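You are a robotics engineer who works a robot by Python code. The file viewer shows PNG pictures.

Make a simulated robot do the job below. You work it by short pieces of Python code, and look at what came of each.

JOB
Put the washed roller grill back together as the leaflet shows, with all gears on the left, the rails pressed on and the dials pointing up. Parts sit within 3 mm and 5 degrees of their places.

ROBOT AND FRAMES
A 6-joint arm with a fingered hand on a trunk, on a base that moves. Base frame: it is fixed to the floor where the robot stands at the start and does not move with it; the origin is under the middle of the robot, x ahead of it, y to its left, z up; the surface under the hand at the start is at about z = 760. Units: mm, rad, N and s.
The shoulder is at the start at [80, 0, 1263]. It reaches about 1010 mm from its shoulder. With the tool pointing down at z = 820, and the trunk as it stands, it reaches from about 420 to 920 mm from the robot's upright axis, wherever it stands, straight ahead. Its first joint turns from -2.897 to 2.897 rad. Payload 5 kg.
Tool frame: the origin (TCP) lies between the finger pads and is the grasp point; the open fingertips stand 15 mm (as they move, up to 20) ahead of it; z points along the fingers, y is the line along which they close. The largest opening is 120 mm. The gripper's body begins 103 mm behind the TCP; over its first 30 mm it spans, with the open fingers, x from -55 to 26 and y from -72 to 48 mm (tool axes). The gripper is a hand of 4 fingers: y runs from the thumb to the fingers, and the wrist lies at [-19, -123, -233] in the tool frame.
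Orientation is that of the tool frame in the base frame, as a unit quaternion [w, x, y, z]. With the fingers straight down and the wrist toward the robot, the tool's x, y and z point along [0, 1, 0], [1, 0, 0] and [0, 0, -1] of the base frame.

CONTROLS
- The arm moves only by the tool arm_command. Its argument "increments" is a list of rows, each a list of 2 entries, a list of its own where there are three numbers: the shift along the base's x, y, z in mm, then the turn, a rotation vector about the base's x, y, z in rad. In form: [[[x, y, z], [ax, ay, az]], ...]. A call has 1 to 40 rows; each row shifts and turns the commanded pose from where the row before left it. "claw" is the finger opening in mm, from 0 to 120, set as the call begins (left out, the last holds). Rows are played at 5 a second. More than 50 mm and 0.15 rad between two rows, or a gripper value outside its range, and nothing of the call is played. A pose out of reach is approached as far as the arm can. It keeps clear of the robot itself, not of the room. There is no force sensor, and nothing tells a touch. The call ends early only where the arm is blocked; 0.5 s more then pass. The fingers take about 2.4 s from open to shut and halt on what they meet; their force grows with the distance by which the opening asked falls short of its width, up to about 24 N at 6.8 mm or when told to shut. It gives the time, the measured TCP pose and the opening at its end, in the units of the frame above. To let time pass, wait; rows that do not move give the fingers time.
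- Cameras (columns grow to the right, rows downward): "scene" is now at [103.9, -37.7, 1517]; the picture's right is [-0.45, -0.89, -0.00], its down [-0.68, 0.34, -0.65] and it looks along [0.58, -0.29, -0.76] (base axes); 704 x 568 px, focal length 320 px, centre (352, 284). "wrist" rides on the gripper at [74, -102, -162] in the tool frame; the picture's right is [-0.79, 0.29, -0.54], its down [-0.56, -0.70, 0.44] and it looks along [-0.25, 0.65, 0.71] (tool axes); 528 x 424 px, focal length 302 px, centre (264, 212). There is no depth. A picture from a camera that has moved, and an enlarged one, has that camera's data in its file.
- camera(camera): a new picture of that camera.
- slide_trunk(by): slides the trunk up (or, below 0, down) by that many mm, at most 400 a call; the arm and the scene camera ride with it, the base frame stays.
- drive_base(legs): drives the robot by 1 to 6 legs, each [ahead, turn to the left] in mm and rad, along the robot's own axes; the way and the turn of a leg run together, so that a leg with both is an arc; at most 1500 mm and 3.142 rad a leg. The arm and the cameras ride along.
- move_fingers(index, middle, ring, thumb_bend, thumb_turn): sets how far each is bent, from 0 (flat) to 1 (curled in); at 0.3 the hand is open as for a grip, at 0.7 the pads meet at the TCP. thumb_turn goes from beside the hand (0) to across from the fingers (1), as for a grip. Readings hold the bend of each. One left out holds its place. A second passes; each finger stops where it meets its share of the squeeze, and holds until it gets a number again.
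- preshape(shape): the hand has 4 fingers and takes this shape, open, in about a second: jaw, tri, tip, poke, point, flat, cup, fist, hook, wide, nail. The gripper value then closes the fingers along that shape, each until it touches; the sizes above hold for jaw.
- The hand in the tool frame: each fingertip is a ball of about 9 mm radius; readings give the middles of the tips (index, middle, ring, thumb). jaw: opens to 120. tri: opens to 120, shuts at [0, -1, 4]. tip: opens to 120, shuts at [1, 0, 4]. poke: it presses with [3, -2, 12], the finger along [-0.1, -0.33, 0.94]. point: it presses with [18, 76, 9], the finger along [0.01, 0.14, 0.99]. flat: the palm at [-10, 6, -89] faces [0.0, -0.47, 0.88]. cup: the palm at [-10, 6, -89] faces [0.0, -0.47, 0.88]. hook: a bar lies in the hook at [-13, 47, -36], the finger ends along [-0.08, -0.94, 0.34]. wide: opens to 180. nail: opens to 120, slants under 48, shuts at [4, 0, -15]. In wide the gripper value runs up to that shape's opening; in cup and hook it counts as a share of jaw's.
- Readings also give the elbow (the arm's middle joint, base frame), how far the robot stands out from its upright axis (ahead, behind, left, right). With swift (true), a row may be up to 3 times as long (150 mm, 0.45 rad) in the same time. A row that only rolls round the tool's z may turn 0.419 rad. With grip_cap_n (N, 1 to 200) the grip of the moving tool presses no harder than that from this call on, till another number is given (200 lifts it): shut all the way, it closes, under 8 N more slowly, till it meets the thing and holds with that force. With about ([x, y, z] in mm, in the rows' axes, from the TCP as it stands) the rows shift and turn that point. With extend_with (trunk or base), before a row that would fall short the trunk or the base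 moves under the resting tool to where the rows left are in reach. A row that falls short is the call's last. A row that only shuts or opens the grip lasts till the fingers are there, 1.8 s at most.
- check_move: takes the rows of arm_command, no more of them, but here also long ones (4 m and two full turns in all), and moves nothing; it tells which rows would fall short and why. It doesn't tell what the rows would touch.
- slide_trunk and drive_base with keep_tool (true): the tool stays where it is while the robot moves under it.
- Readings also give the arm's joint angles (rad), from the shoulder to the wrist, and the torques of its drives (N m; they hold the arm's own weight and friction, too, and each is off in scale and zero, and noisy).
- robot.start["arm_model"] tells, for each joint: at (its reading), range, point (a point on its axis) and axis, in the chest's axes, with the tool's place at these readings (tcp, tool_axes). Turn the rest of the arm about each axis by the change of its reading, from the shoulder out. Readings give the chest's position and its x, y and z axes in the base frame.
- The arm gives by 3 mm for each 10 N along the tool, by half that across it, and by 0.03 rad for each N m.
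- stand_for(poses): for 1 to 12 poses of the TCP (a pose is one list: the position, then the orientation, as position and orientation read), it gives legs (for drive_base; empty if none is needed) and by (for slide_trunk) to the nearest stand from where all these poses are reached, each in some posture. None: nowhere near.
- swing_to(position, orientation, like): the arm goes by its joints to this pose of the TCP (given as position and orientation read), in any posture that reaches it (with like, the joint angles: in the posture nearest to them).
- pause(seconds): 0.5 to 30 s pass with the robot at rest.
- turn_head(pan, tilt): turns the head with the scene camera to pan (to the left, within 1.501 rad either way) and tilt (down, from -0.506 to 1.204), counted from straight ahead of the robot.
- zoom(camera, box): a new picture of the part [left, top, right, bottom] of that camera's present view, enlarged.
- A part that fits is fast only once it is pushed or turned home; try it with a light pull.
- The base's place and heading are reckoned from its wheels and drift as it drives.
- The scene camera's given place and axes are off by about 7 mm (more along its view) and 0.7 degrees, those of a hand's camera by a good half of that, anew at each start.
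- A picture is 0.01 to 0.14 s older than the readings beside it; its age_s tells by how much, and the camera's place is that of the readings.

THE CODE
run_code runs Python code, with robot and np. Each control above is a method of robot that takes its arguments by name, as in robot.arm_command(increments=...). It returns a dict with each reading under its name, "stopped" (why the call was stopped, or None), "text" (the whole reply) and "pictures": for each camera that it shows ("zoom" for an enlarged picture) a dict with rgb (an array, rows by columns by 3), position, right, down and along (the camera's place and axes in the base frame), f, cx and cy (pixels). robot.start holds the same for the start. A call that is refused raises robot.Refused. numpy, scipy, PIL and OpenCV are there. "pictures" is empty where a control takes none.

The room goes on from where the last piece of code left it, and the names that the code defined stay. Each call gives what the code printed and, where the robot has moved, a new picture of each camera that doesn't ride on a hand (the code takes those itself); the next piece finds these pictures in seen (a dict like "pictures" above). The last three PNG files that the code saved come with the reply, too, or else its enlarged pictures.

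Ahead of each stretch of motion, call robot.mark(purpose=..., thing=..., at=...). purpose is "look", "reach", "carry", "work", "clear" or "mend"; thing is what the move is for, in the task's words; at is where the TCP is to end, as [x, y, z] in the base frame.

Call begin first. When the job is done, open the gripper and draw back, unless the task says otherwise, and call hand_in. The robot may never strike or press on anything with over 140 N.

Request:
begin()

```text
The code runs in /workdir/runs/start0.
time: 0.0
position: [424.8, -574.8, 1067.6]
orientation: [0.0, 0.708, 0.706, 0.0]
width: 119.5
shape: jaw
bend: [0.3, 0.3, 0.3, 0.3, 0.97]
fingertips: [[8.2, 67.8, 3.7], [-13.8, 68.5, 5.7], [-35.8, 68.7, 0.1], [0.2, -69.2, 1.7]]
joint angles: [1.213, 1.028, 0.0, 1.339, 0.67, -2.007, -0.808]
joint torques: [-0.78, 26.71, -1.23, 8.12, 0.93, 0.89, -0.02]
elbow: [208.3, -345.1, 1082.7]
trunk travel left (down, up): [-542.0, 298.0]
robot x, y, heading: [0.8, -2.2, -0.003]
stands out: [517.0, 296.0, 338.0, 651.0]
chest position: [-0.4, -1.1, 1262.5]
chest axes: [[1.0, 0.0, -0.0001], [0.0, 1.0, 0.0002], [0.0001, -0.0002, 1.0]]
head pan, tilt: [-0.468, 0.866]
at 0 s; pictures: scene
```

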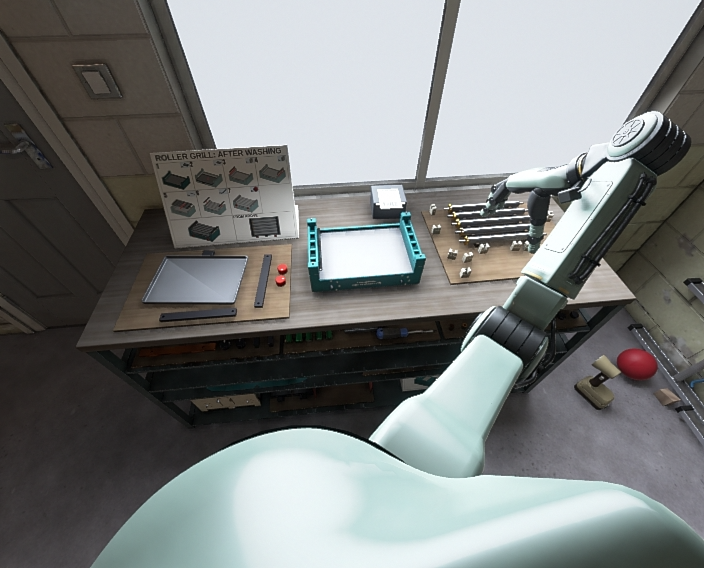

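```python
import json
print({k:v for k,v in robot.start.items() if k not in('pictures','text')})
p=robot.start['pictures']['scene']; print({k:v for k,v in p.items() if k!='rgb'})
from PIL import Image
def Z(box,name,cam='scene'):
    r=robot.zoom(camera=cam,box=box); p=r['pictures']['zoom']; Image.fromarray(p['rgb']).save(name+'.png'); return p
z1=Z([145,135,305,255],'z1'); print(z1['rgb'].shape,{k:v for k,v in z1.items() if k!='rgb'})
z2=Z([290,175,440,305],'z2'); z3=Z([415,180,565,300],'z3')
```

```text
{'stopped': None, 'time': 0.0, 'position': [424.8, -574.8, 1067.6], 'orientation': [0.0, 0.708, 0.706, 0.0], 'width': 119.5, 'shape': 'jaw', 'bend': [0.3, 0.3, 0.3, 0.3, 0.97], 'fingertips': [[8.2, 67.8, 3.7], [-13.8, 68.5, 5.7], [-35.8, 68.7, 0.1], [0.2, -69.2, 1.7]], 'joint angles': [1.213, 1.028, 0.0, 1.339, 0.67, -2.007, -0.808], 'joint torques': [-0.78, 26.71, -1.23, 8.12, 0.93, 0.89, -0.02], 'elbow': [208.3, -345.1, 1082.7], 'trunk travel left (down, up)': [-542.0, 298.0], 'robot x, y, heading': [0.8, -2.2, -0.003], 'stands out': [517.0, 296.0, 338.0, 651.0], 'chest position': [-0.4, -1.1, 1262.5], 'chest axes': [[1.0, 0.0, -0.0001], [0.0, 1.0, 0.0002], [0.0001, -0.0002, 1.0]], 'head pan, tilt': [-0.468, 0.866], 'arm_model': {'at': [1.21231, 1.0273, 0.0, 1.33902, 0.67056, -2.00713, -0.80861], 'range': [[-2.86234, 2.86234], [-1.15192, 2.16421], [0.0, 0.0], [0.03491, 2.56563], [-2.86234, 2.86234], [-2.00713, 2.00713], [-3.00197, 3.00197]], 'point': [[79.9, 0.3, 105.1], [79.9, 0.3, 0.1], [116.6, -97.6, -63.1], [209.2, -344.8, -177.3], [245.6, -441.9, -126.6], [302.4, -593.4, 38.5], [344.5, -593.4, -17.5]], 'axis': [[0.0001, -0.0002, -1.0], [-0.9364, -0.3509, 0.0], [0.0, 0.0, 0.0], [-0.9364, -0.3509, 0.0], [0.2456, -0.6553, 0.7144], [-0.578, -0.6906, -0.4348], [0.6015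, -0.0005, -0.7988]], 'slides': [False, False, False, False, False, False, False], 'tcp': [425.2, -574.1, -194.6], 'tool_axes': [[0.0002, 1.0, -0.0005], [1.0, -0.0002, -0.0003], [-0.0003, -0.0005, -1.0]]}}
{'position': array([ 103.9,  -37.7, 1517. ]), 'right': array([-4.512e-01, -8.924e-01, -2.000e-04]), 'down': array([-0.6796,  0.3437, -0.6481]), 'along': array([ 0.5784, -0.2923, -0.7616]), 'f': 320.4, 'cx': 352.0, 'cy': 284.0, 'age_s': 0.108}
(568, 704, 3) {'position': array([ 103.9,  -37.7, 1517. ]), 'right': array([-4.512e-01, -8.924e-01, -2.000e-04]), 'down': array([-0.6796,  0.3437, -0.6481]), 'along': array([ 0.5784, -0.2923, -0.7616]), 'f': 1409.5, 'cx': 910.8, 'cy': 675.6, 'age_s': 0.108}
at 0 s; pictures: z1.png, z2.png, z3.png
```

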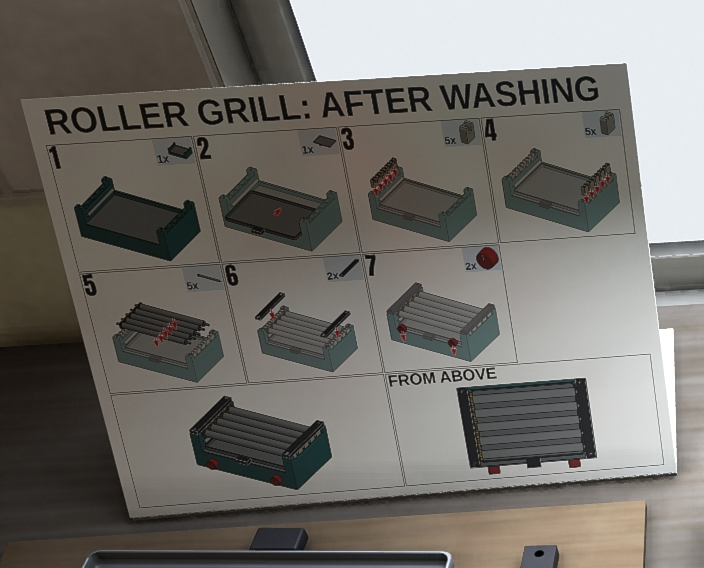

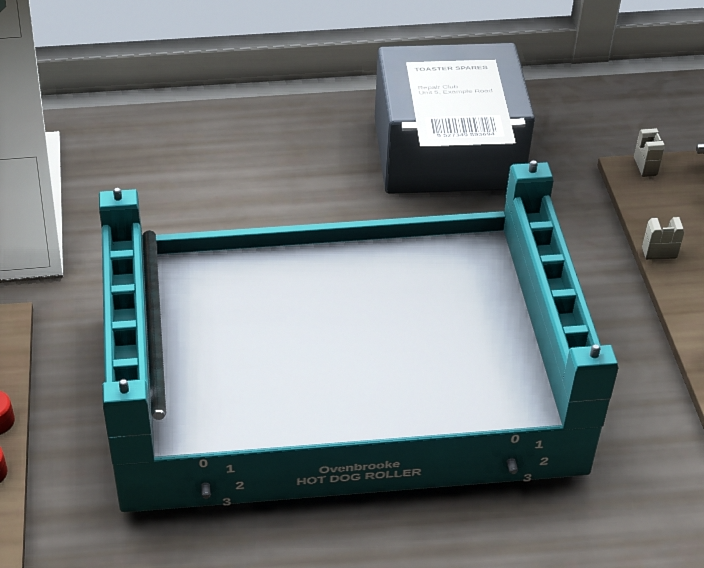

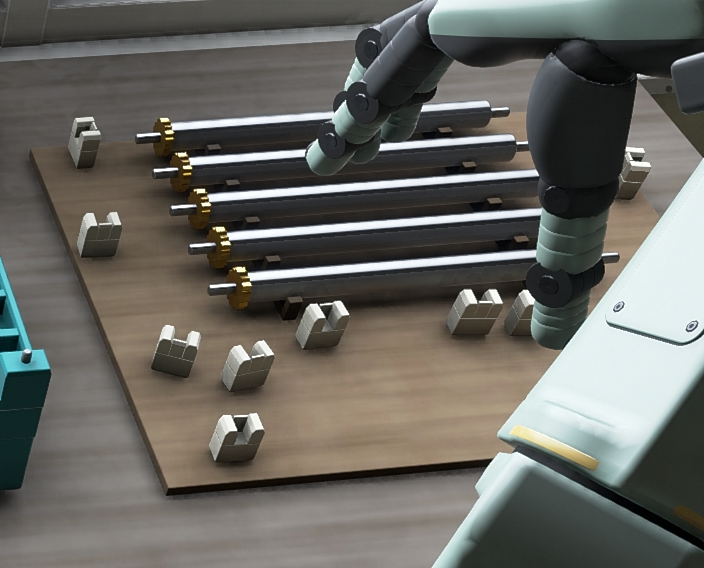

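```python
a=Z([150,155,230,215],'z1'); b=Z([220,152,300,215],'z2'); c=Z([165,185,265,235],'z3')
```

```text
at 0 s; pictures: z1.png, z2.png, z3.png
```

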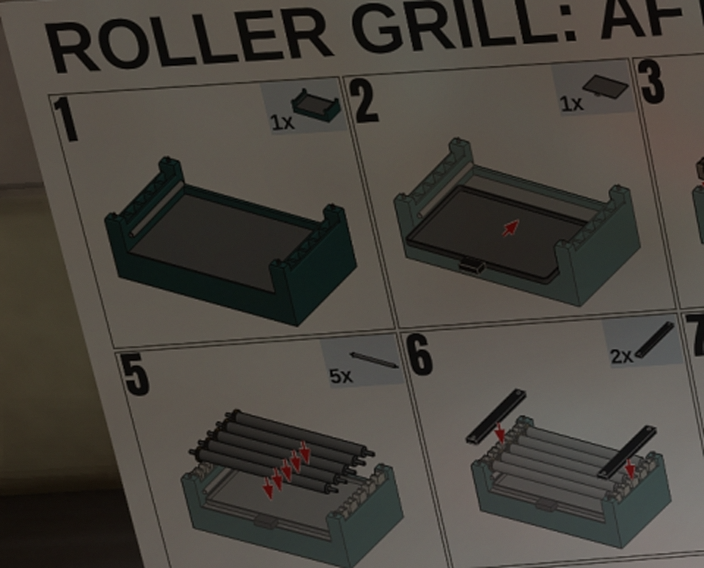

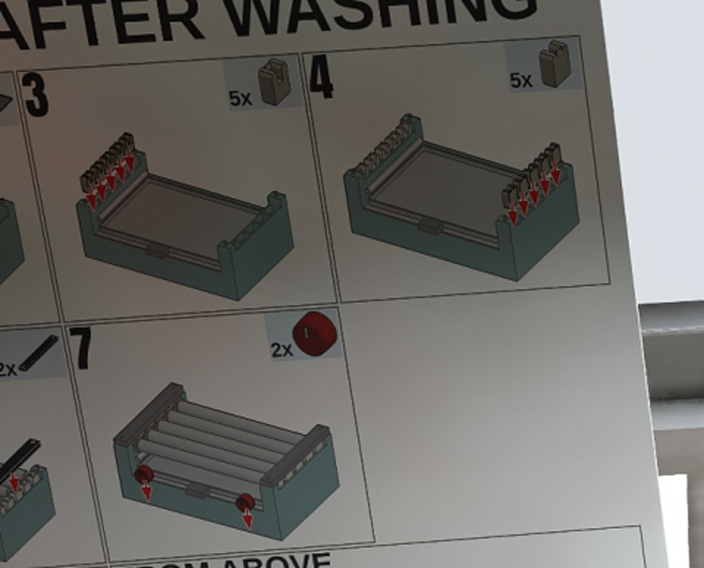

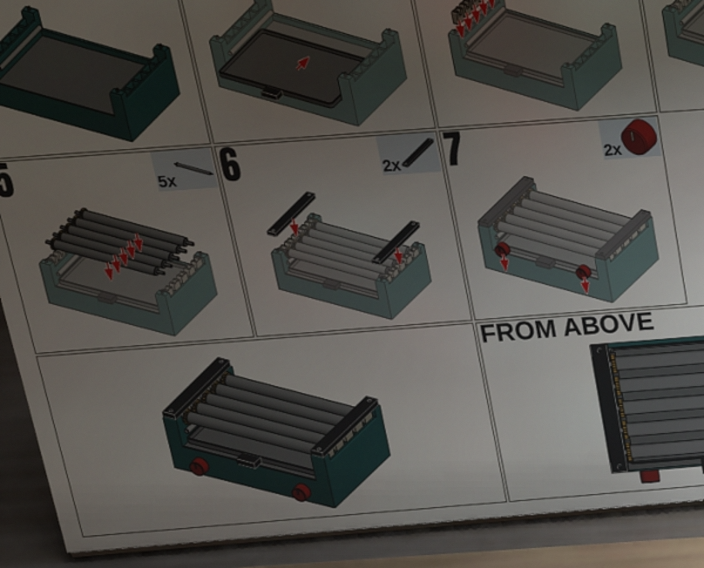

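```python
a=Z([180,212,232,250],'z1'); b=Z([240,212,292,246],'z2'); c=Z([125,235,305,340],'z3')
```

```text
at 0 s; pictures: z1.png, z2.png, z3.png
```

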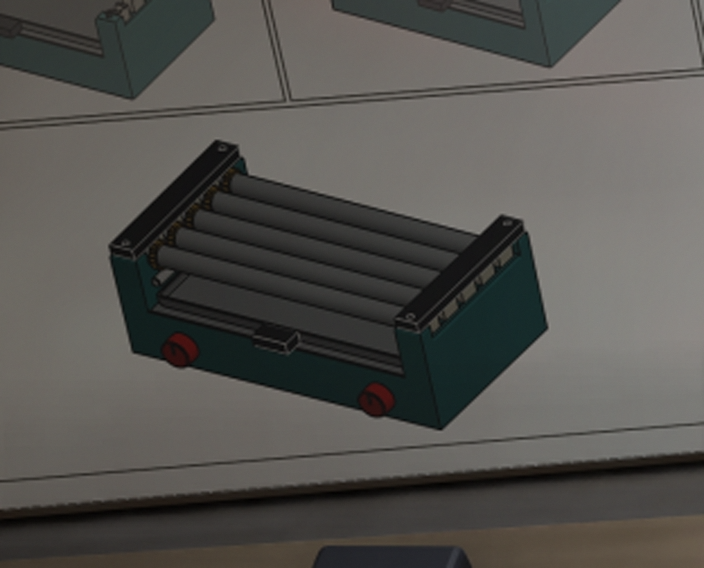

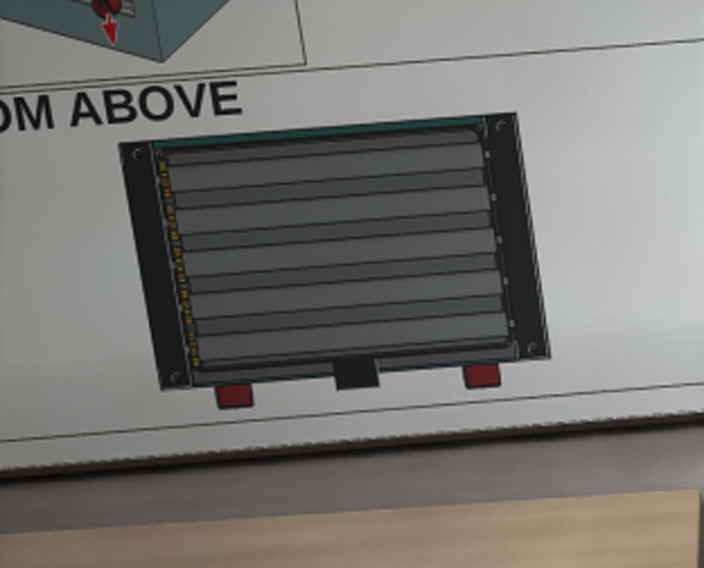

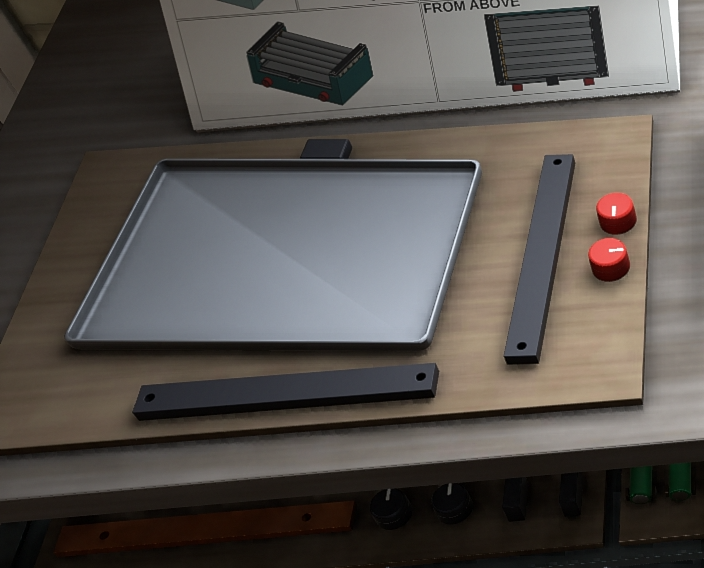

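```python
a=Z([295,205,365,300],'z1'); b=Z([370,200,440,295],'z2'); c=Z([240,245,300,315],'z3')
for p in (a,b,c): print(p['rgb'].shape,p['f'],p['cx'],p['cy'])
```

```text
(568, 704, 3) 1915.4 483.5 472.3
(568, 704, 3) 1915.4 35.1 502.2
(568, 704, 3) 2599.4 1017.4 316.5
at 0 s; pictures: z1.png, z2.png, z3.png
```

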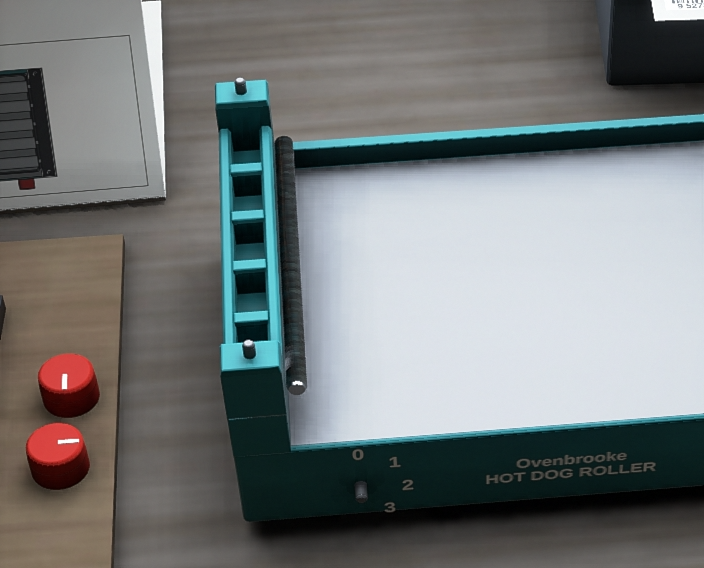

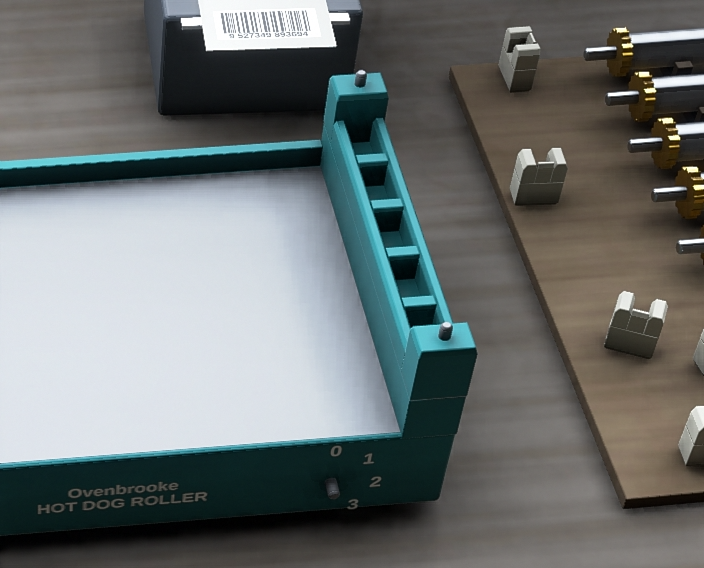

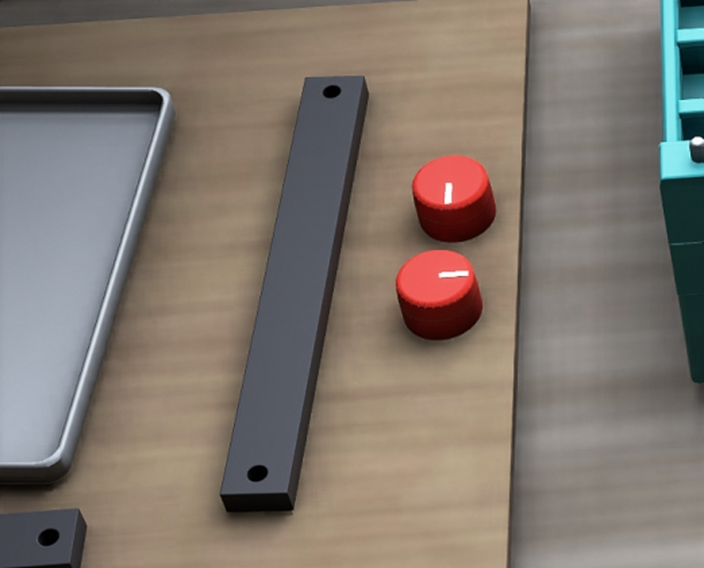

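```python
d=Z([420,195,500,285],'z1'); e=Z([490,195,570,285],'z2')
w=robot.camera(camera='wrist')['pictures']['wrist']; Image.fromarray(w['rgb']).save('w.png'); print({k:v for k,v in w.items() if k!='rgb'})
for p in (d,e): print(p['rgb'].shape,p['f'],p['cx'],p['cy'])
```

```text
{'position': array([ 323.4, -501.8, 1230.5]), 'right': array([ 0.2877, -0.7895,  0.5422]), 'down': array([-0.7006, -0.5595, -0.4429]), 'along': array([ 0.653 , -0.2524, -0.714 ]), 'f': 302.1, 'cx': 264.0, 'cy': 212.0, 'age_s': 0.102}
(568, 704, 3) 2021.8 -329.6 561.7
(568, 704, 3) 2021.8 -771.4 561.7
at 0 s; pictures: z1.png, z2.png, w.png
```

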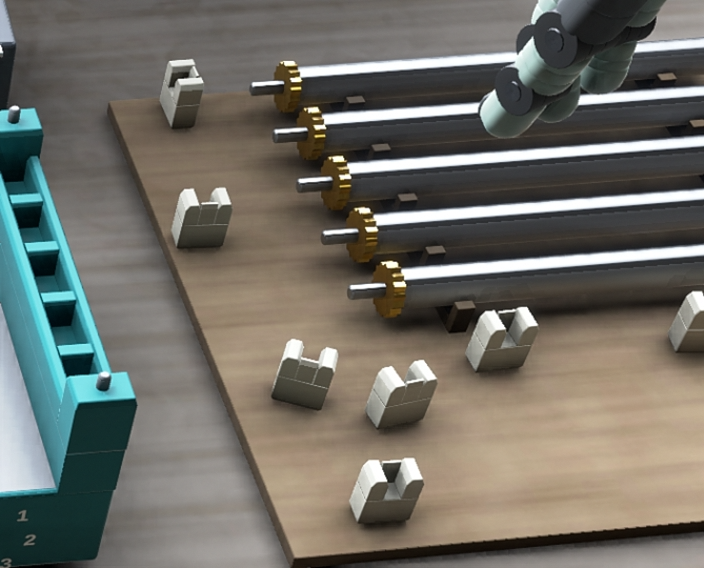

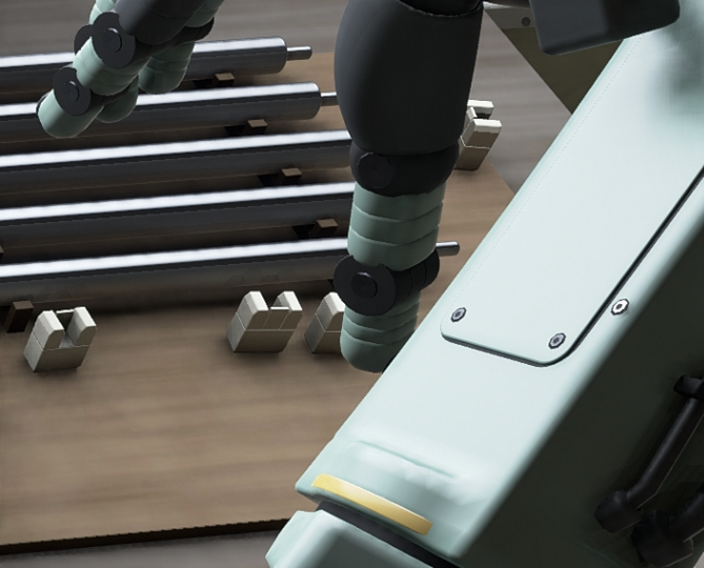

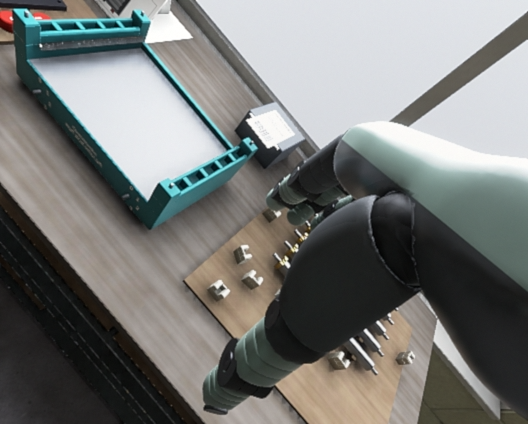

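```python
import cv2, pickle
from scipy.spatial.transform import Rotation as Rot
from scipy.optimize import least_squares
np.set_printoptions(precision=2,suppress=True,linewidth=150)
def ray(p,u,v):
    d=np.array(p['along'])+np.array(p['right'])*(u-p['cx'])/p['f']+np.array(p['down'])*(v-p['cy'])/p['f']
    return np.array(p['position'],float),d/np.linalg.norm(d)
def onz(p,u,v,z):
    o,d=ray(p,u,v); return o+d*(z-o[2])/d[2]
def proj(p,X):
    X=np.asarray(X,float)-p['position']; a=X@p['along']
    return np.stack([p['cx']+p['f']*(X@p['right'])/a,p['cy']+p['f']*(X@p['down'])/a],-1)
def tri(obs):
    A=np.zeros((3,3));b=np.zeros(3)
    for p,u,v in obs:
        o,d=ray(p,u,v);M=np.eye(3)-np.outer(d,d);A+=M;b+=M@o
    X=np.linalg.solve(A,b)
    return X,[float(np.linalg.norm(np.cross(X-ray(*ob)[0],ray(*ob)[1]))) for ob in obs]
def ortho(p,z,x0,x1,y0,y1,s=1.0,grid=50):
    xs=np.arange(x1,x0,-1/s);ys=np.arange(y1,y0,-1/s)
    Y,X=np.meshgrid(ys,xs);P=np.stack([X,Y,np.full_like(X,z)],-1)
    uv=proj(p,P).astype(np.float32)
    im=cv2.remap(p['rgb'],uv[...,0]-0.5,uv[...,1]-0.5,cv2.INTER_CUBIC).copy()
    if grid:
        for x in np.arange(np.ceil(x0/grid)*grid,x1,grid):
            r=int(round((x1-x)*s));cv2.line(im,(0,r),(8,r),(255,255,0),1);cv2.putText(im,str(int(x)),(10,r+4),0,0.35,(255,255,0),1)
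        for y in np.arange(np.ceil(y0/grid)*grid,y1,grid):
            c=int(round((y1-y)*s));cv2.line(im,(c,0),(c,8),(255,255,0),1);cv2.putText(im,str(int(y)),(c-12,20),0,0.35,(255,255,0),1)
    return im
def save(im,n): Image.fromarray(im if isinstance(im,np.ndarray) else im['rgb']).save(n+'.png')
S0=robot.start['pictures']['scene']; W0=w
save(ortho(S0,760,200,1150,-1000,500,0.8,100),'o')
ZL,ZR,ZD,ZB1,ZB2=a,b,c,d,e
for n,uv in dict(benchFL=(77,347),benchFR=(636,299),matL_FR=(290,318),matL_FL=(114,331),matL_BR=(291,245),matR_FL=(443,283),matR_BL=(421,212)).items(): print(n,onz(S0,*uv,760))
zw=Z([0,0,280,230],'zw','wrist')
```

```text
benchFL [812.5  423.24 760.  ]
benchFR [  244.04 -1057.61   760.  ]
matL_FR [ 645.07 -113.5   760.  ]
matL_FL [823.2  334.39 760.  ]
matL_BR [ 932.26 -219.82  760.  ]
matR_FL [ 554.7  -582.64  760.  ]
matR_BL [ 882.96 -727.99  760.  ]
at 0 s; pictures: o.png, zw.png
```

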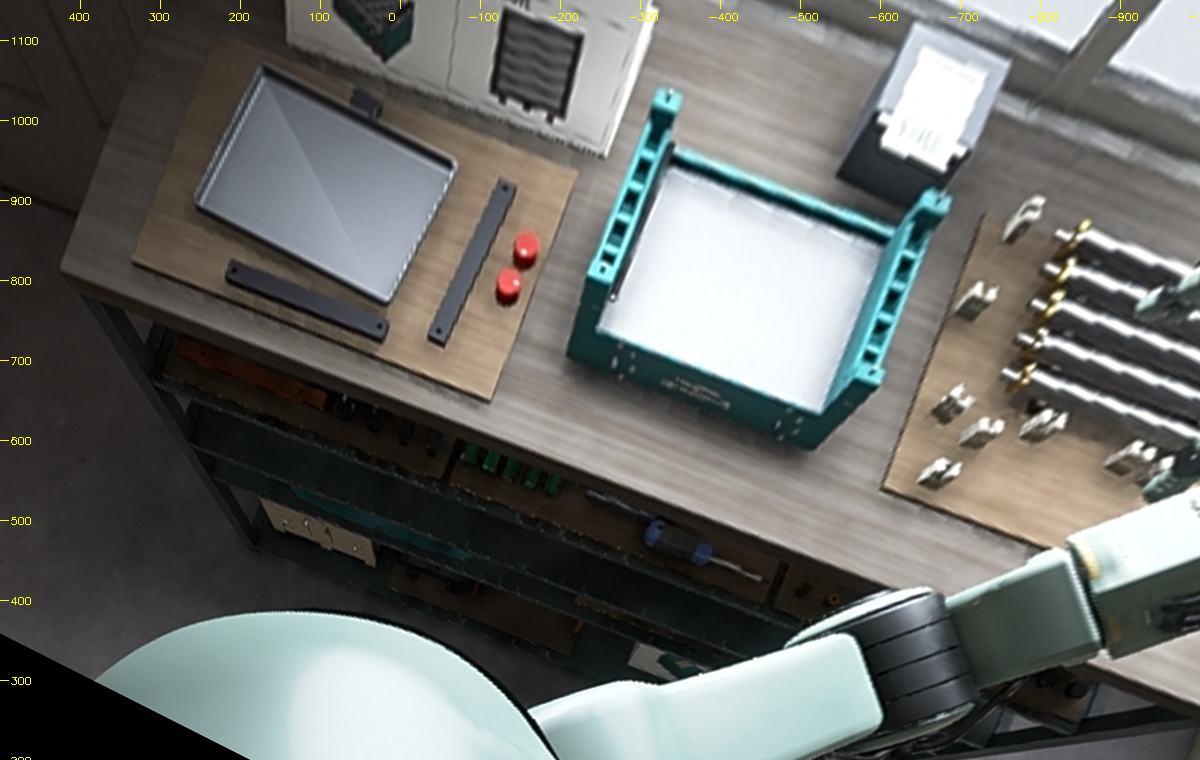

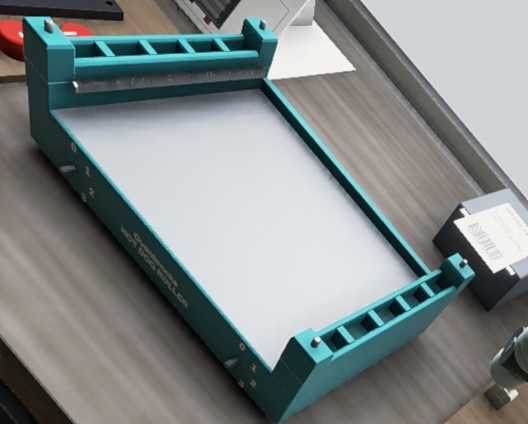

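```python
P={}
for n,o in dict(FL=[(ZL,249,344),(zw,48,23)],BL=[(ZL,240,81),(zw,263,21)],FR=[(ZR,446,326),(zw,317,340)],BR=[(ZR,360,73),(zw,464,261)],
   shL=[(ZL,362,497),(zw,63,170)],shR=[(ZR,335,493),(zw,227,364)],botFR=[(ZR,438,499),(zw,280,423)],botFL=[(ZL,245,521),(zw,31,136)]).items():
    P[n],e=tri(o); print(n,P[n],np.round(e,1))
print(np.linalg.norm(P['FL']-P['FR']),np.linalg.norm(P['BL']-P['BR']),np.linalg.norm(P['FL']-P['BL']),np.linalg.norm(P['FR']-P['BR']))
ZT1=Z([185,235,255,275],'z1'); ZT2=Z([135,245,255,325],'z2')
print(robot.start['text'])
print([m for m in dir(robot) if not m.startswith('_')])
```

```text
FL [ 676.6  -212.45  902.15] [6.4 6.4]
BL [ 847.31 -276.76  904.87] [6.5 6.5]
FR [ 574.03 -486.3   903.5 ] [4.3 4.3]
BR [ 744.82 -549.46  905.77] [5.4 5.4]
shL [ 644.25 -248.55  811.87] [6. 6.]
shR [ 571.51 -438.28  814.88] [4.5 4.5]
botFR [ 564.45 -497.5   788.55] [3.1 3.1]
botFL [ 673.35 -198.35  788.58] [6.6 6.6]
292.439288081291 291.3287993999845 182.4453182448112 182.11033079286446
time: 0.0
position: [424.8, -574.8, 1067.6]
orientation: [0.0, 0.708, 0.706, 0.0]
width: 119.5
shape: jaw
bend: [0.3, 0.3, 0.3, 0.3, 0.97]
fingertips: [[8.2, 67.8, 3.7], [-13.8, 68.5, 5.7], [-35.8, 68.7, 0.1], [0.2, -69.2, 1.7]]
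joint angles: [1.213, 1.028, 0.0, 1.339, 0.67, -2.007, -0.808]
joint torques: [-0.78, 26.71, -1.23, 8.12, 0.93, 0.89, -0.02]
elbow: [208.3, -345.1, 1082.7]
trunk travel left (down, up): [-542.0, 298.0]
robot x, y, heading: [0.8, -2.2, -0.003]
stands out: [517.0, 296.0, 338.0, 651.0]
chest position: [-0.4, -1.1, 1262.5]
chest axes: [[1.0, 0.0, -0.0001], [0.0, 1.0, 0.0002], [0.0001, -0.0002, 1.0]]
head pan, tilt: [-0.468, 0.866]
['Refused', 'start']
at 0 s; pictures: z1.png, z2.png
```

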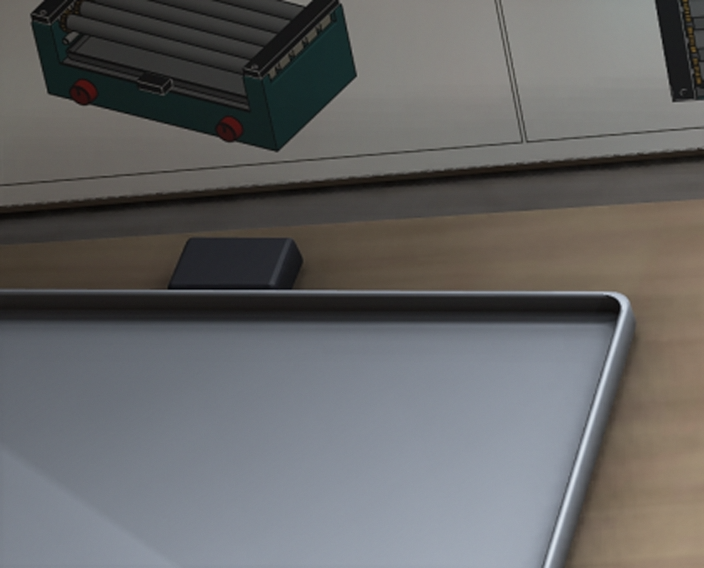

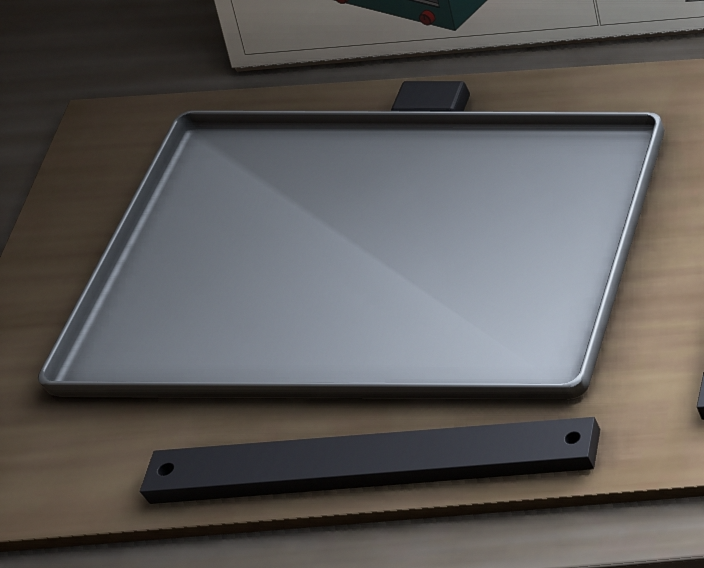

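```python
AM=robot.start['arm_model']
q0=np.array(AM['at']);PT=np.array(AM['point']);AX=np.array(AM['axis']);RG=np.array(AM['range'])
TC0=np.array(AM['tcp']);R0=np.array(AM['tool_axes']).T
J=[0,1,3,4,5,6]
def rodr(a,t):
    a=a/np.linalg.norm(a);K=np.array([[0,-a[2],a[1]],[a[2],0,-a[0]],[-a[1],a[0],0]]);return np.eye(3)+np.sin(t)*K+(1-np.cos(t))*K@K
def fk(q,full=False):
    R=np.eye(3);t=np.zeros(3);pts={};axs={}
    for j in J:
        pts[j]=R@PT[j]+t;axs[j]=R@AX[j]
        Rj=rodr(AX[j],q[j]-q0[j]);tj=PT[j]-Rj@PT[j]
        t=R@tj+t;R=R@Rj
    if full: return R@TC0+t,R@R0,pts,axs
    return R@TC0+t,R@R0
def ik(p,R,qs,it=60):
    q=np.array(qs,float).copy()
    for i in range(it):
        pp,RR,pts,axs=fk(q,True)
        e=np.r_[(p-pp)/300,Rot.from_matrix(R@RR.T).as_rotvec()]
        if np.linalg.norm(e)<1e-5:break
        Jm=np.array([np.r_[np.cross(axs[j],pp-pts[j])/300,axs[j]] for j in J]).T
        dq=Jm.T@np.linalg.solve(Jm@Jm.T+1e-4*np.eye(6),e)
        dq*=min(1,0.4/max(1e-9,abs(dq).max()))
        q[J]+=dq;q=np.clip(q,RG[:,0],RG[:,1])
    return q,np.linalg.norm(e)
def Rz(a): return rodr(np.array([0,0,1.]),a)
def Rx(a): return rodr(np.array([1.,0,0]),a)
def Ry(a): return rodr(np.array([0,1.,0]),a)
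RD=np.array([[0,1,0],[1,0,0],[0,0,-1.]]).T
def q2R(o): return Rot.from_quat([o[1],o[2],o[3],o[0]]).as_matrix()
def R2q(R):
    x=Rot.from_matrix(R).as_quat();return [float(x[3]),float(x[0]),float(x[1]),float(x[2])]
def ikall(p,R):
    sols=[]
    az=-np.arctan2(p[1],p[0]-80)
    for q5,q6 in [(0,-1),(1.5,-1.5),(-1.5,-1.5),(0,1),(1.5,1.5),(-1.5,1.5),(2.5,1),(-2.5,1)]:
      for q7 in (-2,0,2):
        q,e=ik(p,R,[az,0.8,0,1.0,q5,q6,q7])
        if e<1e-3 and not any(abs(q-s).max()<0.02 for s in sols): sols.append(q)
    return sols
def margin(q): return min(min(q[j]-RG[j,0],RG[j,1]-q[j]) for j in J)
print(fk(q0,True)[2])
for ch in (1262,1400,1560):
  for x in (450,600,750):
    s=''
    for yaw in range(-180,180,30):
        so=ikall(np.array([x,0,800-ch]),Rz(np.radians(yaw))@RD)
        so=[q for q in so if q[5]<0]
        s+=' %4d:%s'%(yaw,'%.2f'%max(margin(q) for q in so) if so else ' -- ')
    print(ch,x,s)
```

```text
{0: array([ 79.9,   0.3, 105.1]), 1: array([79.9,  0.3,  0.1]), 3: array([ 209.2, -344.8, -177.3]), 4: array([ 245.6, -441.9, -126.6]), 5: array([ 302.4, -593.4,   38.5]), 6: array([ 344.5, -593.4,  -17.5])}
1262 450  -180: --  -150: --  -120: --   -90: --   -60:0.03  -30:0.15    0:0.13   30:0.22   60:0.02   90: --   120: --   150: -- 
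1262 600  -180: --  -150: --  -120: --   -90: --   -60:0.15  -30:0.37    0:0.46   30:0.36   60:0.17   90: --   120: --   150: -- 
1262 750  -180: --  -150: --  -120: --   -90:0.18  -60:0.36  -30:0.55    0:0.63   30:0.57   60:0.42   90:0.32  120: --   150: -- 
1400 450  -180: --  -150: --  -120: --   -90:0.05  -60:0.37  -30:0.49    0:0.47   30:0.54   60:0.35   90:0.08  120: --   150: -- 
1400 600  -180: --  -150: --  -120:0.01  -90:0.19  -60:0.46  -30:0.74    0:0.82   30:0.72   60:0.48   90:0.25  120:0.10  150:0.04
1400 750  -180: --  -150: --  -120: --   -90: --   -60:0.68  -30:0.90    0:1.01   30:0.92   60:0.60   90: --   120: --   150: -- 
1560 450  -180: --  -150:0.18 -120:0.25  -90:0.44  -60:0.75  -30:0.91    0:0.88   30:0.97   60:0.74   90:0.48  120:0.31  150:0.23
1560 600  -180: --  -150: --  -120: --   -90:0.56  -60:0.87  -30:1.14    0:1.17   30:1.05   60:0.76   90: --   120: --   150: -- 
1560 750  -180: --  -150: --  -120: --   -90: --   -60: --   -30: --     0: --    30: --    60: --    90: --   120: --   150: --
at 0 s; pictures: none, as the robot has not moved
```

```python
TH=np.radians(-20.6)
def toB(X): return Rz(-TH)@np.asarray(X,float)
def frB(X): return Rz(TH)@np.asarray(X,float)
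for n in P: print(n,toB(P[n]))
print('bench',toB(onz(S0,77,347,760)),toB(onz(S0,636,299,760)))
for n,uv in dict(hBL=(188,239),hBR=(292,239),hFL=(170,288),hFR=(275,288)).items(): print(n,toB(onz(ZT1,*uv,780)))
for n,uv in dict(tBL=(180,112),tBR=(663,114),tFR=(585,385),tFL=(38,382)).items(): print(n,toB(onz(ZT2,*uv,780)))
for n,uv in dict(leafL=(232,71),h1=(166,468),h2=(572,437)).items(): print(n,toB(onz(ZT2,*uv,760 if n=='leafL' else 778)))
for n,uv in dict(h3=(331,91),h4=(257,473),dA=(451,183),dB=(436,278)).items(): print(n,toB(onz(ZD,*uv,778 if n[0]=='h' else 786)))
for uv in [(182,122),(200,240),(300,398),(395,417),(497,362),(381,514)]: print('blk',toB(onz(ZB1,*uv,766)))
for uv in [(256,346),(328,348),(470,162)]: print('blk',toB(onz(ZB2,*uv,766)))
for uv in [(219,291),(252,280),(242,254),(339,359),(406,357)]: print('blkW',toB(onz(W0,*uv,785)))
for uv in [(250,89),(274,135),(297,185),(322,237),(348,292)]: print('axle',toB(onz(ZB1,*uv,790)))
for uv in [(312,53),(459,247)]: print('axleR',toB(onz(ZB2,*uv,790)))
zw2=Z([170,180,450,405],'zw2','wrist')
zl=Z([128,140,305,250],'z3')
```

```text
FL [708.09  39.19 902.15]
BL [890.51  39.05 904.87]
FR [ 708.43 -253.24  903.5 ]
BR [ 890.52 -252.27  905.77]
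shL [690.51  -5.98 811.87]
shR [ 689.17 -209.18  814.88]
botFR [ 703.4  -267.09  788.55]
botFL [700.08  51.25 788.58]
bench [611.64 682.05 760.  ] [ 600.55 -904.12  760.  ]
hBL [932.26 406.5  780.  ]
hBR [928.54 372.41 780.  ]
hFL [909.32 407.96 780.  ]
hFR [905.62 374.02 780.  ]
tBL [920.77 525.37 780.  ]
tBR [889.96 257.81 780.  ]
tFR [702.12 276.87 780.  ]
tFL [733.2  544.57 780.  ]
leafL [974.63 518.46 760.  ]
h1 [674.93 469.38 778.  ]
h2 [672.41 279.84 778.  ]
h3 [884.34 195.34 778.  ]
h4 [692.43 209.58 778.  ]
dA [819.92 144.06 786.  ]
dB [771.29 148.07 786.  ]
blk [1056.06 -409.64  766.  ]
blk [ 950.25 -390.63  766.  ]
blk [ 821.94 -407.87  766.  ]
blk [ 803.06 -452.61  766.  ]
blk [ 836.84 -520.48  766.  ]
blk [ 738.42 -422.79  766.  ]
blk [ 837.02 -632.1   766.  ]
blk [ 831.35 -669.77  766.  ]
blk [ 972.7  -824.67  766.  ]
blkW [ 723.19 -411.18  785.  ]
blkW [ 785.98 -438.36  785.  ]
blkW [ 805.26 -392.63  785.  ]
blkW [ 822.58 -658.37  785.  ]
blkW [ 968.02 -804.26  785.  ]
axle [1052.08 -444.85  790.  ]
axle [1008.32 -445.86  790.  ]
axle [ 963.23 -445.19  790.  ]
axle [ 918.6  -445.11  790.  ]
axle [ 873.83 -444.8   790.  ]
axleR [1053.73 -756.02  790.  ]
axleR [ 876.37 -755.54  790.  ]
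at 0 s; pictures: zw2.png, z3.png
```

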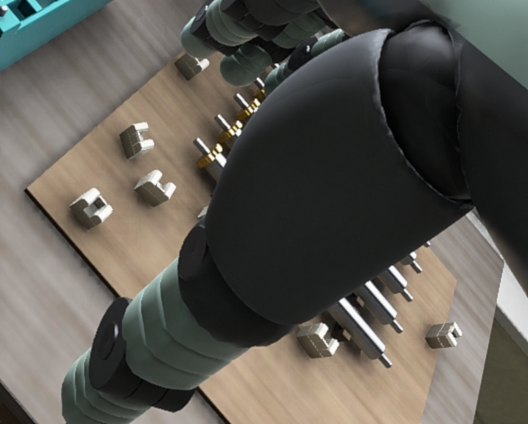

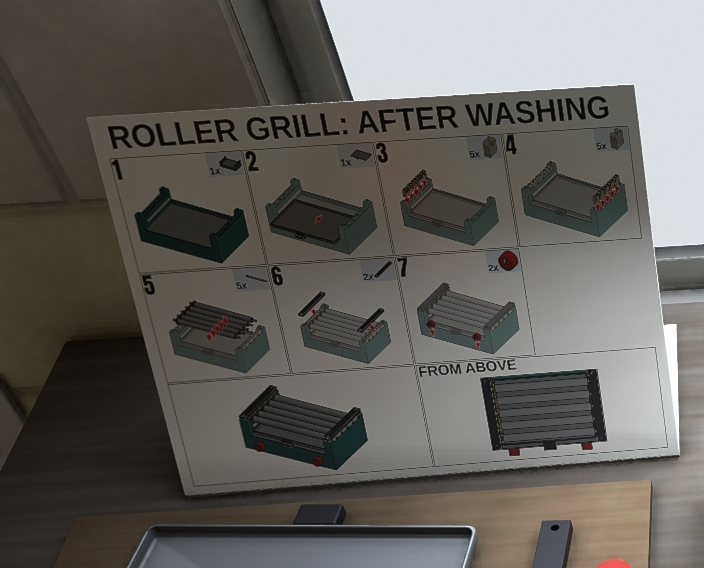

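```python
A_=onz(zl,185,495,760);B_=onz(zl,680,455,760);print(toB(A_),toB(B_))
dirl=(A_-B_)/np.linalg.norm(A_-B_)
for uv,Q in (((87,117),A_),((634,85),B_)):
    o,d=ray(zl,*uv);t=((Q-o)@dirl)/(d@dirl);print('top',toB(o+t*d))
def feas(stand,ch,p,R):
    u,v,h=stand
    pc=Rz(-h)@(np.array(p,float)-[u,v,ch]);Rc=Rz(-h)@R
    so=[q for q in ikall(pc,Rc) if q[5]<0]
    return max(so,key=margin) if so else None
for st in [(180,100,0),(150,150,0),(120,200,0),(180,250,0),(120,300,0)]:
    print(st)
    for ch in (1350,1400,1440,1470,1500,1540):
        s=''
        for p,yaw in [((917,390,777),-6.6),((540,-107,830),-180),((630,-107,825),-180),((720,-107,825),-180)]:
            q=feas(st,ch,p,Rz(np.radians(yaw))@RD)
            s+='  %s'%('%.2f(q6 %.2f q7 %.2f)'%(margin(q),q[5],q[6]) if q is not None else '   --   ')
        print(' ',ch,s)
```

```text
[977.98 519.31 760.  ] [983.52  94.77 760.  ]
top [1126.24  521.25 1023.67]
top [1112.79   96.45 1033.05]
(180, 100, 0)
  1350   0.92(q6 -1.09 q7 0.70)     --        --        --   
  1400   0.76(q6 -0.93 q7 0.78)     --        --        --   
  1440   0.49(q6 -0.76 q7 0.90)     --        --        --   
  1470      --        --        --     0.10(q6 -1.91 q7 2.82)
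  1500      --        --        --        --   
  1540      --        --     0.12(q6 -1.89 q7 2.77)     --   
(150, 150, 0)
  1350   0.93(q6 -1.04 q7 0.60)     --        --        --   
  1400   0.72(q6 -0.87 q7 0.68)     --        --     0.02(q6 -1.98 q7 2.74)
  1440   0.40(q6 -0.67 q7 0.82)     --        --        --   
  1470      --        --        --        --   
  1500      --        --     0.10(q6 -1.91 q7 2.70)     --   
  1540      --     0.07(q6 -1.94 q7 2.61)  0.23(q6 -1.64 q7 2.77)     --   
(120, 200, 0)
  1350   0.86(q6 -0.97 q7 0.51)     --        --        --   
  1400   0.61(q6 -0.79 q7 0.59)     --        --        --   
  1440      --        --     0.05(q6 -1.96 q7 2.63)     --   
  1470      --        --     0.22(q6 -1.79 q7 2.68)     --   
  1500      --     0.04(q6 -1.97 q7 2.54)     --        --   
  1540      --     0.19(q6 -1.81 q7 2.60)     --        --   
(180, 250, 0)
  1350   0.89(q6 -1.12 q7 0.40)     --        --        --   
  1400   1.03(q6 -0.97 q7 0.44)     --        --        --   
  1440   0.93(q6 -0.84 q7 0.49)     --        --        --   
  1470   0.78(q6 -0.73 q7 0.54)     --     0.11(q6 -1.90 q7 2.52)     --   
  1500   0.57(q6 -0.60 q7 0.62)  0.06(q6 -1.95 q7 2.38)  0.26(q6 -1.75 q7 2.58)     --   
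  1540      --     0.19(q6 -1.81 q7 2.45)     --        --   
(120, 300, 0)
  1350   1.00(q6 -1.00 q7 0.31)     --        --        --   
  1400   0.80(q6 -0.83 q7 0.35)     --        --        --   
  1440   0.56(q6 -0.66 q7 0.41)  0.04(q6 -1.97 q7 2.37)     --        --   
  1470      --     0.15(q6 -1.86 q7 2.43)     --        --   
  1500      --     0.30(q6 -1.70 q7 2.50)     --        --   
  1540      --        --        --        --
at 0 s; pictures: none, as the robot has not moved
```

```python
def feas1(stand,ch,p,R,seeds):
    u,v,h=stand
    pc=Rz(-h)@(np.array(p,float)-[u,v,ch]);Rc=Rz(-h)@R
    az=-np.arctan2(pc[1],pc[0]-80)
    for s in seeds:
        q,e=ik(pc,Rc,[az,0.8,0,0.8]+list(s),40)
        if e<1e-3 and q[5]<0: return q
    return None
for lean in (0,15,30):
  L=Ry(np.radians(lean))
  Rp=Rz(np.pi)@RD@L
  if Rp[1,2]>0: L=L.T;Rp=Rz(np.pi)@RD@L
  print('lean',lean,Rp[:,2])
  for st in [(180,100,0),(180,180,0),(180,260,0),(230,180,0),(230,260,0),(230,340,0)]:
    s=''
    for ch in (1350,1400,1440,1470,1500,1540):
        m=[]
        qg=feas1(st,ch,(917,390,777),Rz(np.radians(-6.6))@RD@L,[(0,-1,0.5)])
        for p in [(540,-107,830),(630,-107,825),(720,-107,825)]:
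            q=feas1(st,ch,p,Rp,[(0,-1.8,2.5),(-0.5,-1.8,2.5)]);m.append('%.2f'%margin(q) if q is not None else ' -- ')
        s+=' | %d%s '%(ch,'g' if qg is not None else ' ')+' '.join(m)
    print(st[:2],s)
```

```text
lean 0 [ 0.  0. -1.]
(180, 100)  | 1350g  --   --   --  | 1400g  --   --   --  | 1440g  --   --   --  | 1470   --   --  0.10 | 1500   --   --   --  | 1540   --  0.12  -- 
(180, 180)  | 1350g  --   --   --  | 1400g  --   --   --  | 1440g  --   --  0.15 | 1470g  --   --   --  | 1500   --  0.08  --  | 1540  0.08 0.27  -- 
(180, 260)  | 1350g  --   --   --  | 1400g  --   --   --  | 1440g  --  0.02  --  | 1470g  --  0.14  --  | 1500g 0.07 0.31  --  | 1540  0.21  --   -- 
(230, 180)  | 1350g  --   --   --  | 1400g  --   --   --  | 1440g  --   --   --  | 1470g  --   --  0.06 | 1500g  --  0.00 0.21 | 1540g 0.06 0.14  -- 
(230, 260)  | 1350g  --   --   --  | 1400g  --   --   --  | 1440g  --   --  0.15 | 1470g  --  0.04  --  | 1500g 0.05 0.14  --  | 1540g 0.17 0.33  -- 
(230, 340)  | 1350g  --   --  0.07 | 1400g  --   --   --  | 1440g 0.02 0.12  --  | 1470g 0.10 0.26  --  | 1500g 0.19  --   --  | 1540g 0.35  --   -- 
lean 15 [-0.   -0.26 -0.97]
(180, 100)  | 1350g  --   --   --  | 1400g  --   --   --  | 1440g  --   --   --  | 1470g  --   --  0.00 | 1500   --  0.01  --  | 1540  0.04 0.03  -- 
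(180, 180)  | 1350g  --   --   --  | 1400g  --   --   --  | 1440g  --   --  0.12 | 1470g  --  0.02 0.03 | 1500g 0.03 0.11  --  | 1540  0.14 0.12  -- 
(180, 260)  | 1350g  --   --   --  | 1400g  --   --  0.15 | 1440g  --  0.06  --  | 1470g 0.07 0.15  --  | 1500g 0.15 0.27  --  | 1540  0.27  --   -- 
(230, 180)  | 1350g  --   --   --  | 1400g  --   --   --  | 1440g  --   --   --  | 1470g  --   --  0.08 | 1500g 0.03 0.06 0.13 | 1540g 0.14 0.19  -- 
(230, 260)  | 1350g  --   --   --  | 1400g  --   --  0.01 | 1440g  --  0.02 0.13 | 1470g 0.07 0.10 0.23 | 1500g 0.14 0.19  --  | 1540g 0.25 0.28  -- 
(230, 340)  | 1350g  --   --  0.04 | 1400g 0.02 0.05 0.21 | 1440g 0.12 0.16  --  | 1470g 0.19 0.25  --  | 1500g 0.27 0.37  --  | 1540g 0.39  --   -- 
lean 30 [-0.   -0.5  -0.87]
(180, 100)  | 1350g  --   --   --  | 1400g  --   --   --  | 1440g  --   --   --  | 1470g  --   --   --  | 1500   --   --   --  | 1540   --   --   -- 
(180, 180)  | 1350g  --   --   --  | 1400g  --   --  0.02 | 1440g  --  0.00  --  | 1470g 0.03 0.05  --  | 1500g 0.10  --   --  | 1540  0.04  --   -- 
(180, 260)  | 1350g  --   --  0.02 | 1400g 0.00 0.03 0.08 | 1440g 0.09 0.13  --  | 1470g 0.16 0.13  --  | 1500g 0.22 0.04  --  | 1540  0.13  --   -- 
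(230, 180)  | 1350g  --   --   --  | 1400g  --   --   --  | 1440g  --   --  0.05 | 1470g 0.04 0.05  --  | 1500g 0.11 0.06  --  | 1540g 0.09  --   -- 
(230, 260)  | 1350g  --   --   --  | 1400g 0.02 0.01 0.07 | 1440g 0.11 0.10 0.11 | 1470g 0.17 0.18 0.02 | 1500g 0.24 0.15  --  | 1540g 0.21 0.04  -- 
(230, 340)  | 1350g 0.06 0.05 0.10 | 1400g 0.15 0.15 0.23 | 1440g 0.23 0.24 0.06 | 1470g 0.30 0.26  --  | 1500g 0.37 0.17  --  | 1540g 0.26  --   --
at 0 s; pictures: none, as the robot has not moved
```

```python
for lean in (12,18,24):
  L=Ry(np.radians(lean));Rp=Rz(np.pi)@RD@L
  if Rp[1,2]>0: L=L.T;Rp=Rz(np.pi)@RD@L
  print('lean',lean)
  for st in [(205,260,0),(205,300,0),(205,340,0),(225,300,0)]:
    s=''
    for ch in (1400,1425,1450,1475):
        m=[]
        qg=feas1(st,ch,(917,390,777),Rz(np.radians(-6.6))@RD@L,[(0,-1,0.5)])
        for p in [(540,-107,830),(630,-107,825),(690,-107,825),(720,-107,825)]:
            q=feas1(st,ch,p,Rp,[(0,-1.8,2.5),(-0.5,-1.8,2.5)]);m.append('%.2f'%margin(q) if q is not None else ' -- ')
        s+=' | %d%s '%(ch,'g' if qg is not None else ' ')+' '.join(m)
    print(st[:2],s)
def simlegs(s,legs):
    u,v,h=s;out=[]
    for d,t in legs:
        for i in range(50):
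            h+=t/100;u+=d/50*np.cos(h);v+=d/50*np.sin(h);h+=t/100
            out.append((u,v,h,u+296*abs(np.cos(h))+338*abs(np.sin(h))))
    return np.array(out)
def f(x):
    o=simlegs((0,0,-TH),[(x[0],x[1]),(x[2],0),(200,TH-x[1])]);return [o[-1,0]-215,o[-1,1]-300,(x[0]-60)*.1]
r=least_squares(f,[60,.8,100]);x=r.x;legsA=[(x[0],x[1]),(x[2],0),(200,TH-x[1])];o=simlegs((0,0,-TH),legsA);print(legsA,o[-1],o[:,3].max())
```

```text
lean 12
(205, 260)  | 1400g  --   --   --  0.06 | 1425g  --   --  0.06 0.15 | 1450g  --  0.05 0.15 0.22 | 1475g 0.06 0.12 0.27  -- 
(205, 300)  | 1400g  --   --  0.07 0.18 | 1425g  --  0.05 0.16  --  | 1450g 0.05 0.12 0.28  --  | 1475g 0.12 0.21  --   -- 
(205, 340)  | 1400g 0.00 0.06 0.19  --  | 1425g 0.06 0.13 0.15  --  | 1450g 0.12 0.22  --   --  | 1475g 0.19 0.32  --   -- 
(225, 300)  | 1400g  --   --  0.03 0.10 | 1425g  --  0.03 0.11 0.20 | 1450g 0.05 0.10 0.20  --  | 1475g 0.12 0.18 0.31  -- 
lean 18
(205, 260)  | 1400g  --   --  0.01 0.07 | 1425g  --  0.01 0.08 0.16 | 1450g 0.04 0.08 0.17 0.17 | 1475g 0.10 0.15 0.20  -- 
(205, 300)  | 1400g  --  0.02 0.09 0.17 | 1425g 0.04 0.08 0.17 0.22 | 1450g 0.10 0.15 0.26  --  | 1475g 0.16 0.23  --   -- 
(205, 340)  | 1400g 0.05 0.09 0.19  --  | 1425g 0.10 0.16 0.30  --  | 1450g 0.16 0.23  --   --  | 1475g 0.22 0.32  --   -- 
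(225, 300)  | 1400g  --  0.00 0.06 0.11 | 1425g 0.04 0.07 0.13 0.20 | 1450g 0.10 0.13 0.21 0.22 | 1475g 0.16 0.20 0.25  -- 
lean 24
(205, 260)  | 1400g  --   --  0.04 0.09 | 1425g 0.02 0.04 0.11 0.17 | 1450g 0.08 0.11 0.18 0.09 | 1475g 0.14 0.18 0.12  -- 
(205, 300)  | 1400g 0.03 0.05 0.11 0.18 | 1425g 0.08 0.11 0.19 0.15 | 1450g 0.14 0.18 0.19  --  | 1475g 0.20 0.25 0.06  -- 
(205, 340)  | 1400g 0.09 0.12 0.21 0.19 | 1425g 0.15 0.19 0.24  --  | 1450g 0.20 0.26  --   --  | 1475g 0.26 0.28  --   -- 
(225, 300)  | 1400g 0.04 0.04 0.09 0.13 | 1425g 0.09 0.10 0.15 0.21 | 1450g 0.14 0.16 0.23 0.15 | 1475g 0.20 0.23 0.17  -- 
[(np.float64(60.0), np.float64(0.9865520351177424)), (np.float64(144.7858907726444), 0), (200, np.float64(-1.3460898610285743))] [215. 300.  -0. 511.] 566.4156080424208
at 0 s; pictures: none, as the robot has not moved
```

```python
PICS={};STAND=0
def keep(n,p,cam):
    p=dict(p);p['cam']=cam;p['stand']=STAND;PICS[n]=p;return p
def shot(n,cam='scene',box=None,show=True):
    r=robot.camera(camera=cam) if box is None else robot.zoom(camera=cam,box=[float(b) for b in box])
    p=keep(n,r['pictures'][cam if box is None else 'zoom'],cam)
    p['tcp']=(np.array(r['position']),q2R(r['orientation'])) if 'position' in r else None
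    if show: save(p,n)
    return p
for n,p in dict(ZL=ZL,ZR=ZR,ZD=ZD,ZB1=ZB1,ZB2=ZB2,ZT1=ZT1,ZT2=ZT2,S0=S0).items(): keep(n,p,'scene')
for n,p in dict(zw=zw,zw2=zw2,W0=W0).items(): keep(n,p,'wrist')
shot('w0a','wrist',[5,0,165,130],False);shot('w0b','wrist',[120,115,280,240],False)
def rd(r): 
    global LAST;LAST=r
    print('stopped',r['stopped'],'t',r['time'],'pos',r['position'],'w',r['width'],'q',r['joint angles'])
robot.mark(purpose='reach',thing='tray',at=frB([917,390,777]).tolist())
r=robot.drive_base(legs=[[60,0.96],[140,0],[200,-1.32]]);STAND=1;print(r['text'])
r=robot.slide_trunk(by=178);rd(r)
r=robot.turn_head(pan=-0.2,tilt=0.95);print(r['text'])
```

```text
time: 7.9
position: [538.7, -475.1, 1067.6]
orientation: [0.0, 0.809, 0.588, 0.0]
width: 120.0
shape: jaw
bend: [0.3, 0.3, 0.3, 0.3, 0.97]
fingertips: [[8.2, 67.8, 3.7], [-13.8, 68.5, 5.7], [-35.8, 68.7, 0.1], [0.2, -69.2, 1.7]]
joint angles: [1.213, 1.026, 0.0, 1.34, 0.672, -2.007, -0.808]
joint torques: [-1.73, 26.22, -1.0, 7.28, 0.82, 0.92, -0.07]
elbow: [404.0, -190.4, 1085.2]
trunk travel left (down, up): [-542.0, 298.0]
robot x, y, heading: [313.1, 200.9, -0.321]
stands out: [517.0, 296.0, 338.0, 652.0]
chest position: [313.0, 203.0, 1263.1]
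chest axes: [[0.9503, -0.3115, -0.0003], [0.3115, 0.9503, 0.0005], [0.0001, -0.0005, 1.0]]
head pan, tilt: [-0.468, 0.866]
stopped None t 10.7 pos [539.5, -475.0, 1244.6] w 120.0 q [1.213, 1.026, 0.0, 1.339, 0.67, -2.005, -0.81]
time: 11.8
position: [538.7, -474.6, 1245.1]
orientation: [0.001, 0.809, 0.588, 0.0]
width: 120.0
shape: jaw
bend: [0.3, 0.3, 0.3, 0.3, 0.97]
fingertips: [[8.2, 67.8, 3.7], [-13.8, 68.5, 5.7], [-35.8, 68.7, 0.1], [0.2, -69.2, 1.7]]
joint angles: [1.213, 1.026, 0.0, 1.34, 0.67, -2.007, -0.808]
joint torques: [-1.53, 27.05, -1.39, 7.27, 0.89, 0.85, 0.03]
elbow: [405.3, -191.2, 1263.7]
trunk travel left (down, up): [-720.0, 120.0]
robot x, y, heading: [312.9, 201.0, -0.321]
stands out: [517.0, 296.0, 338.0, 651.0]
chest position: [313.0, 203.2, 1440.9]
chest axes: [[0.9504, -0.3109, 0.0], [0.3109, 0.9504, 0.0003], [-0.0001, -0.0003, 1.0]]
head pan, tilt: [-0.201, 0.951]
at 12 s; pictures: scene, 022_zoom.png, 023_zoom.png
```

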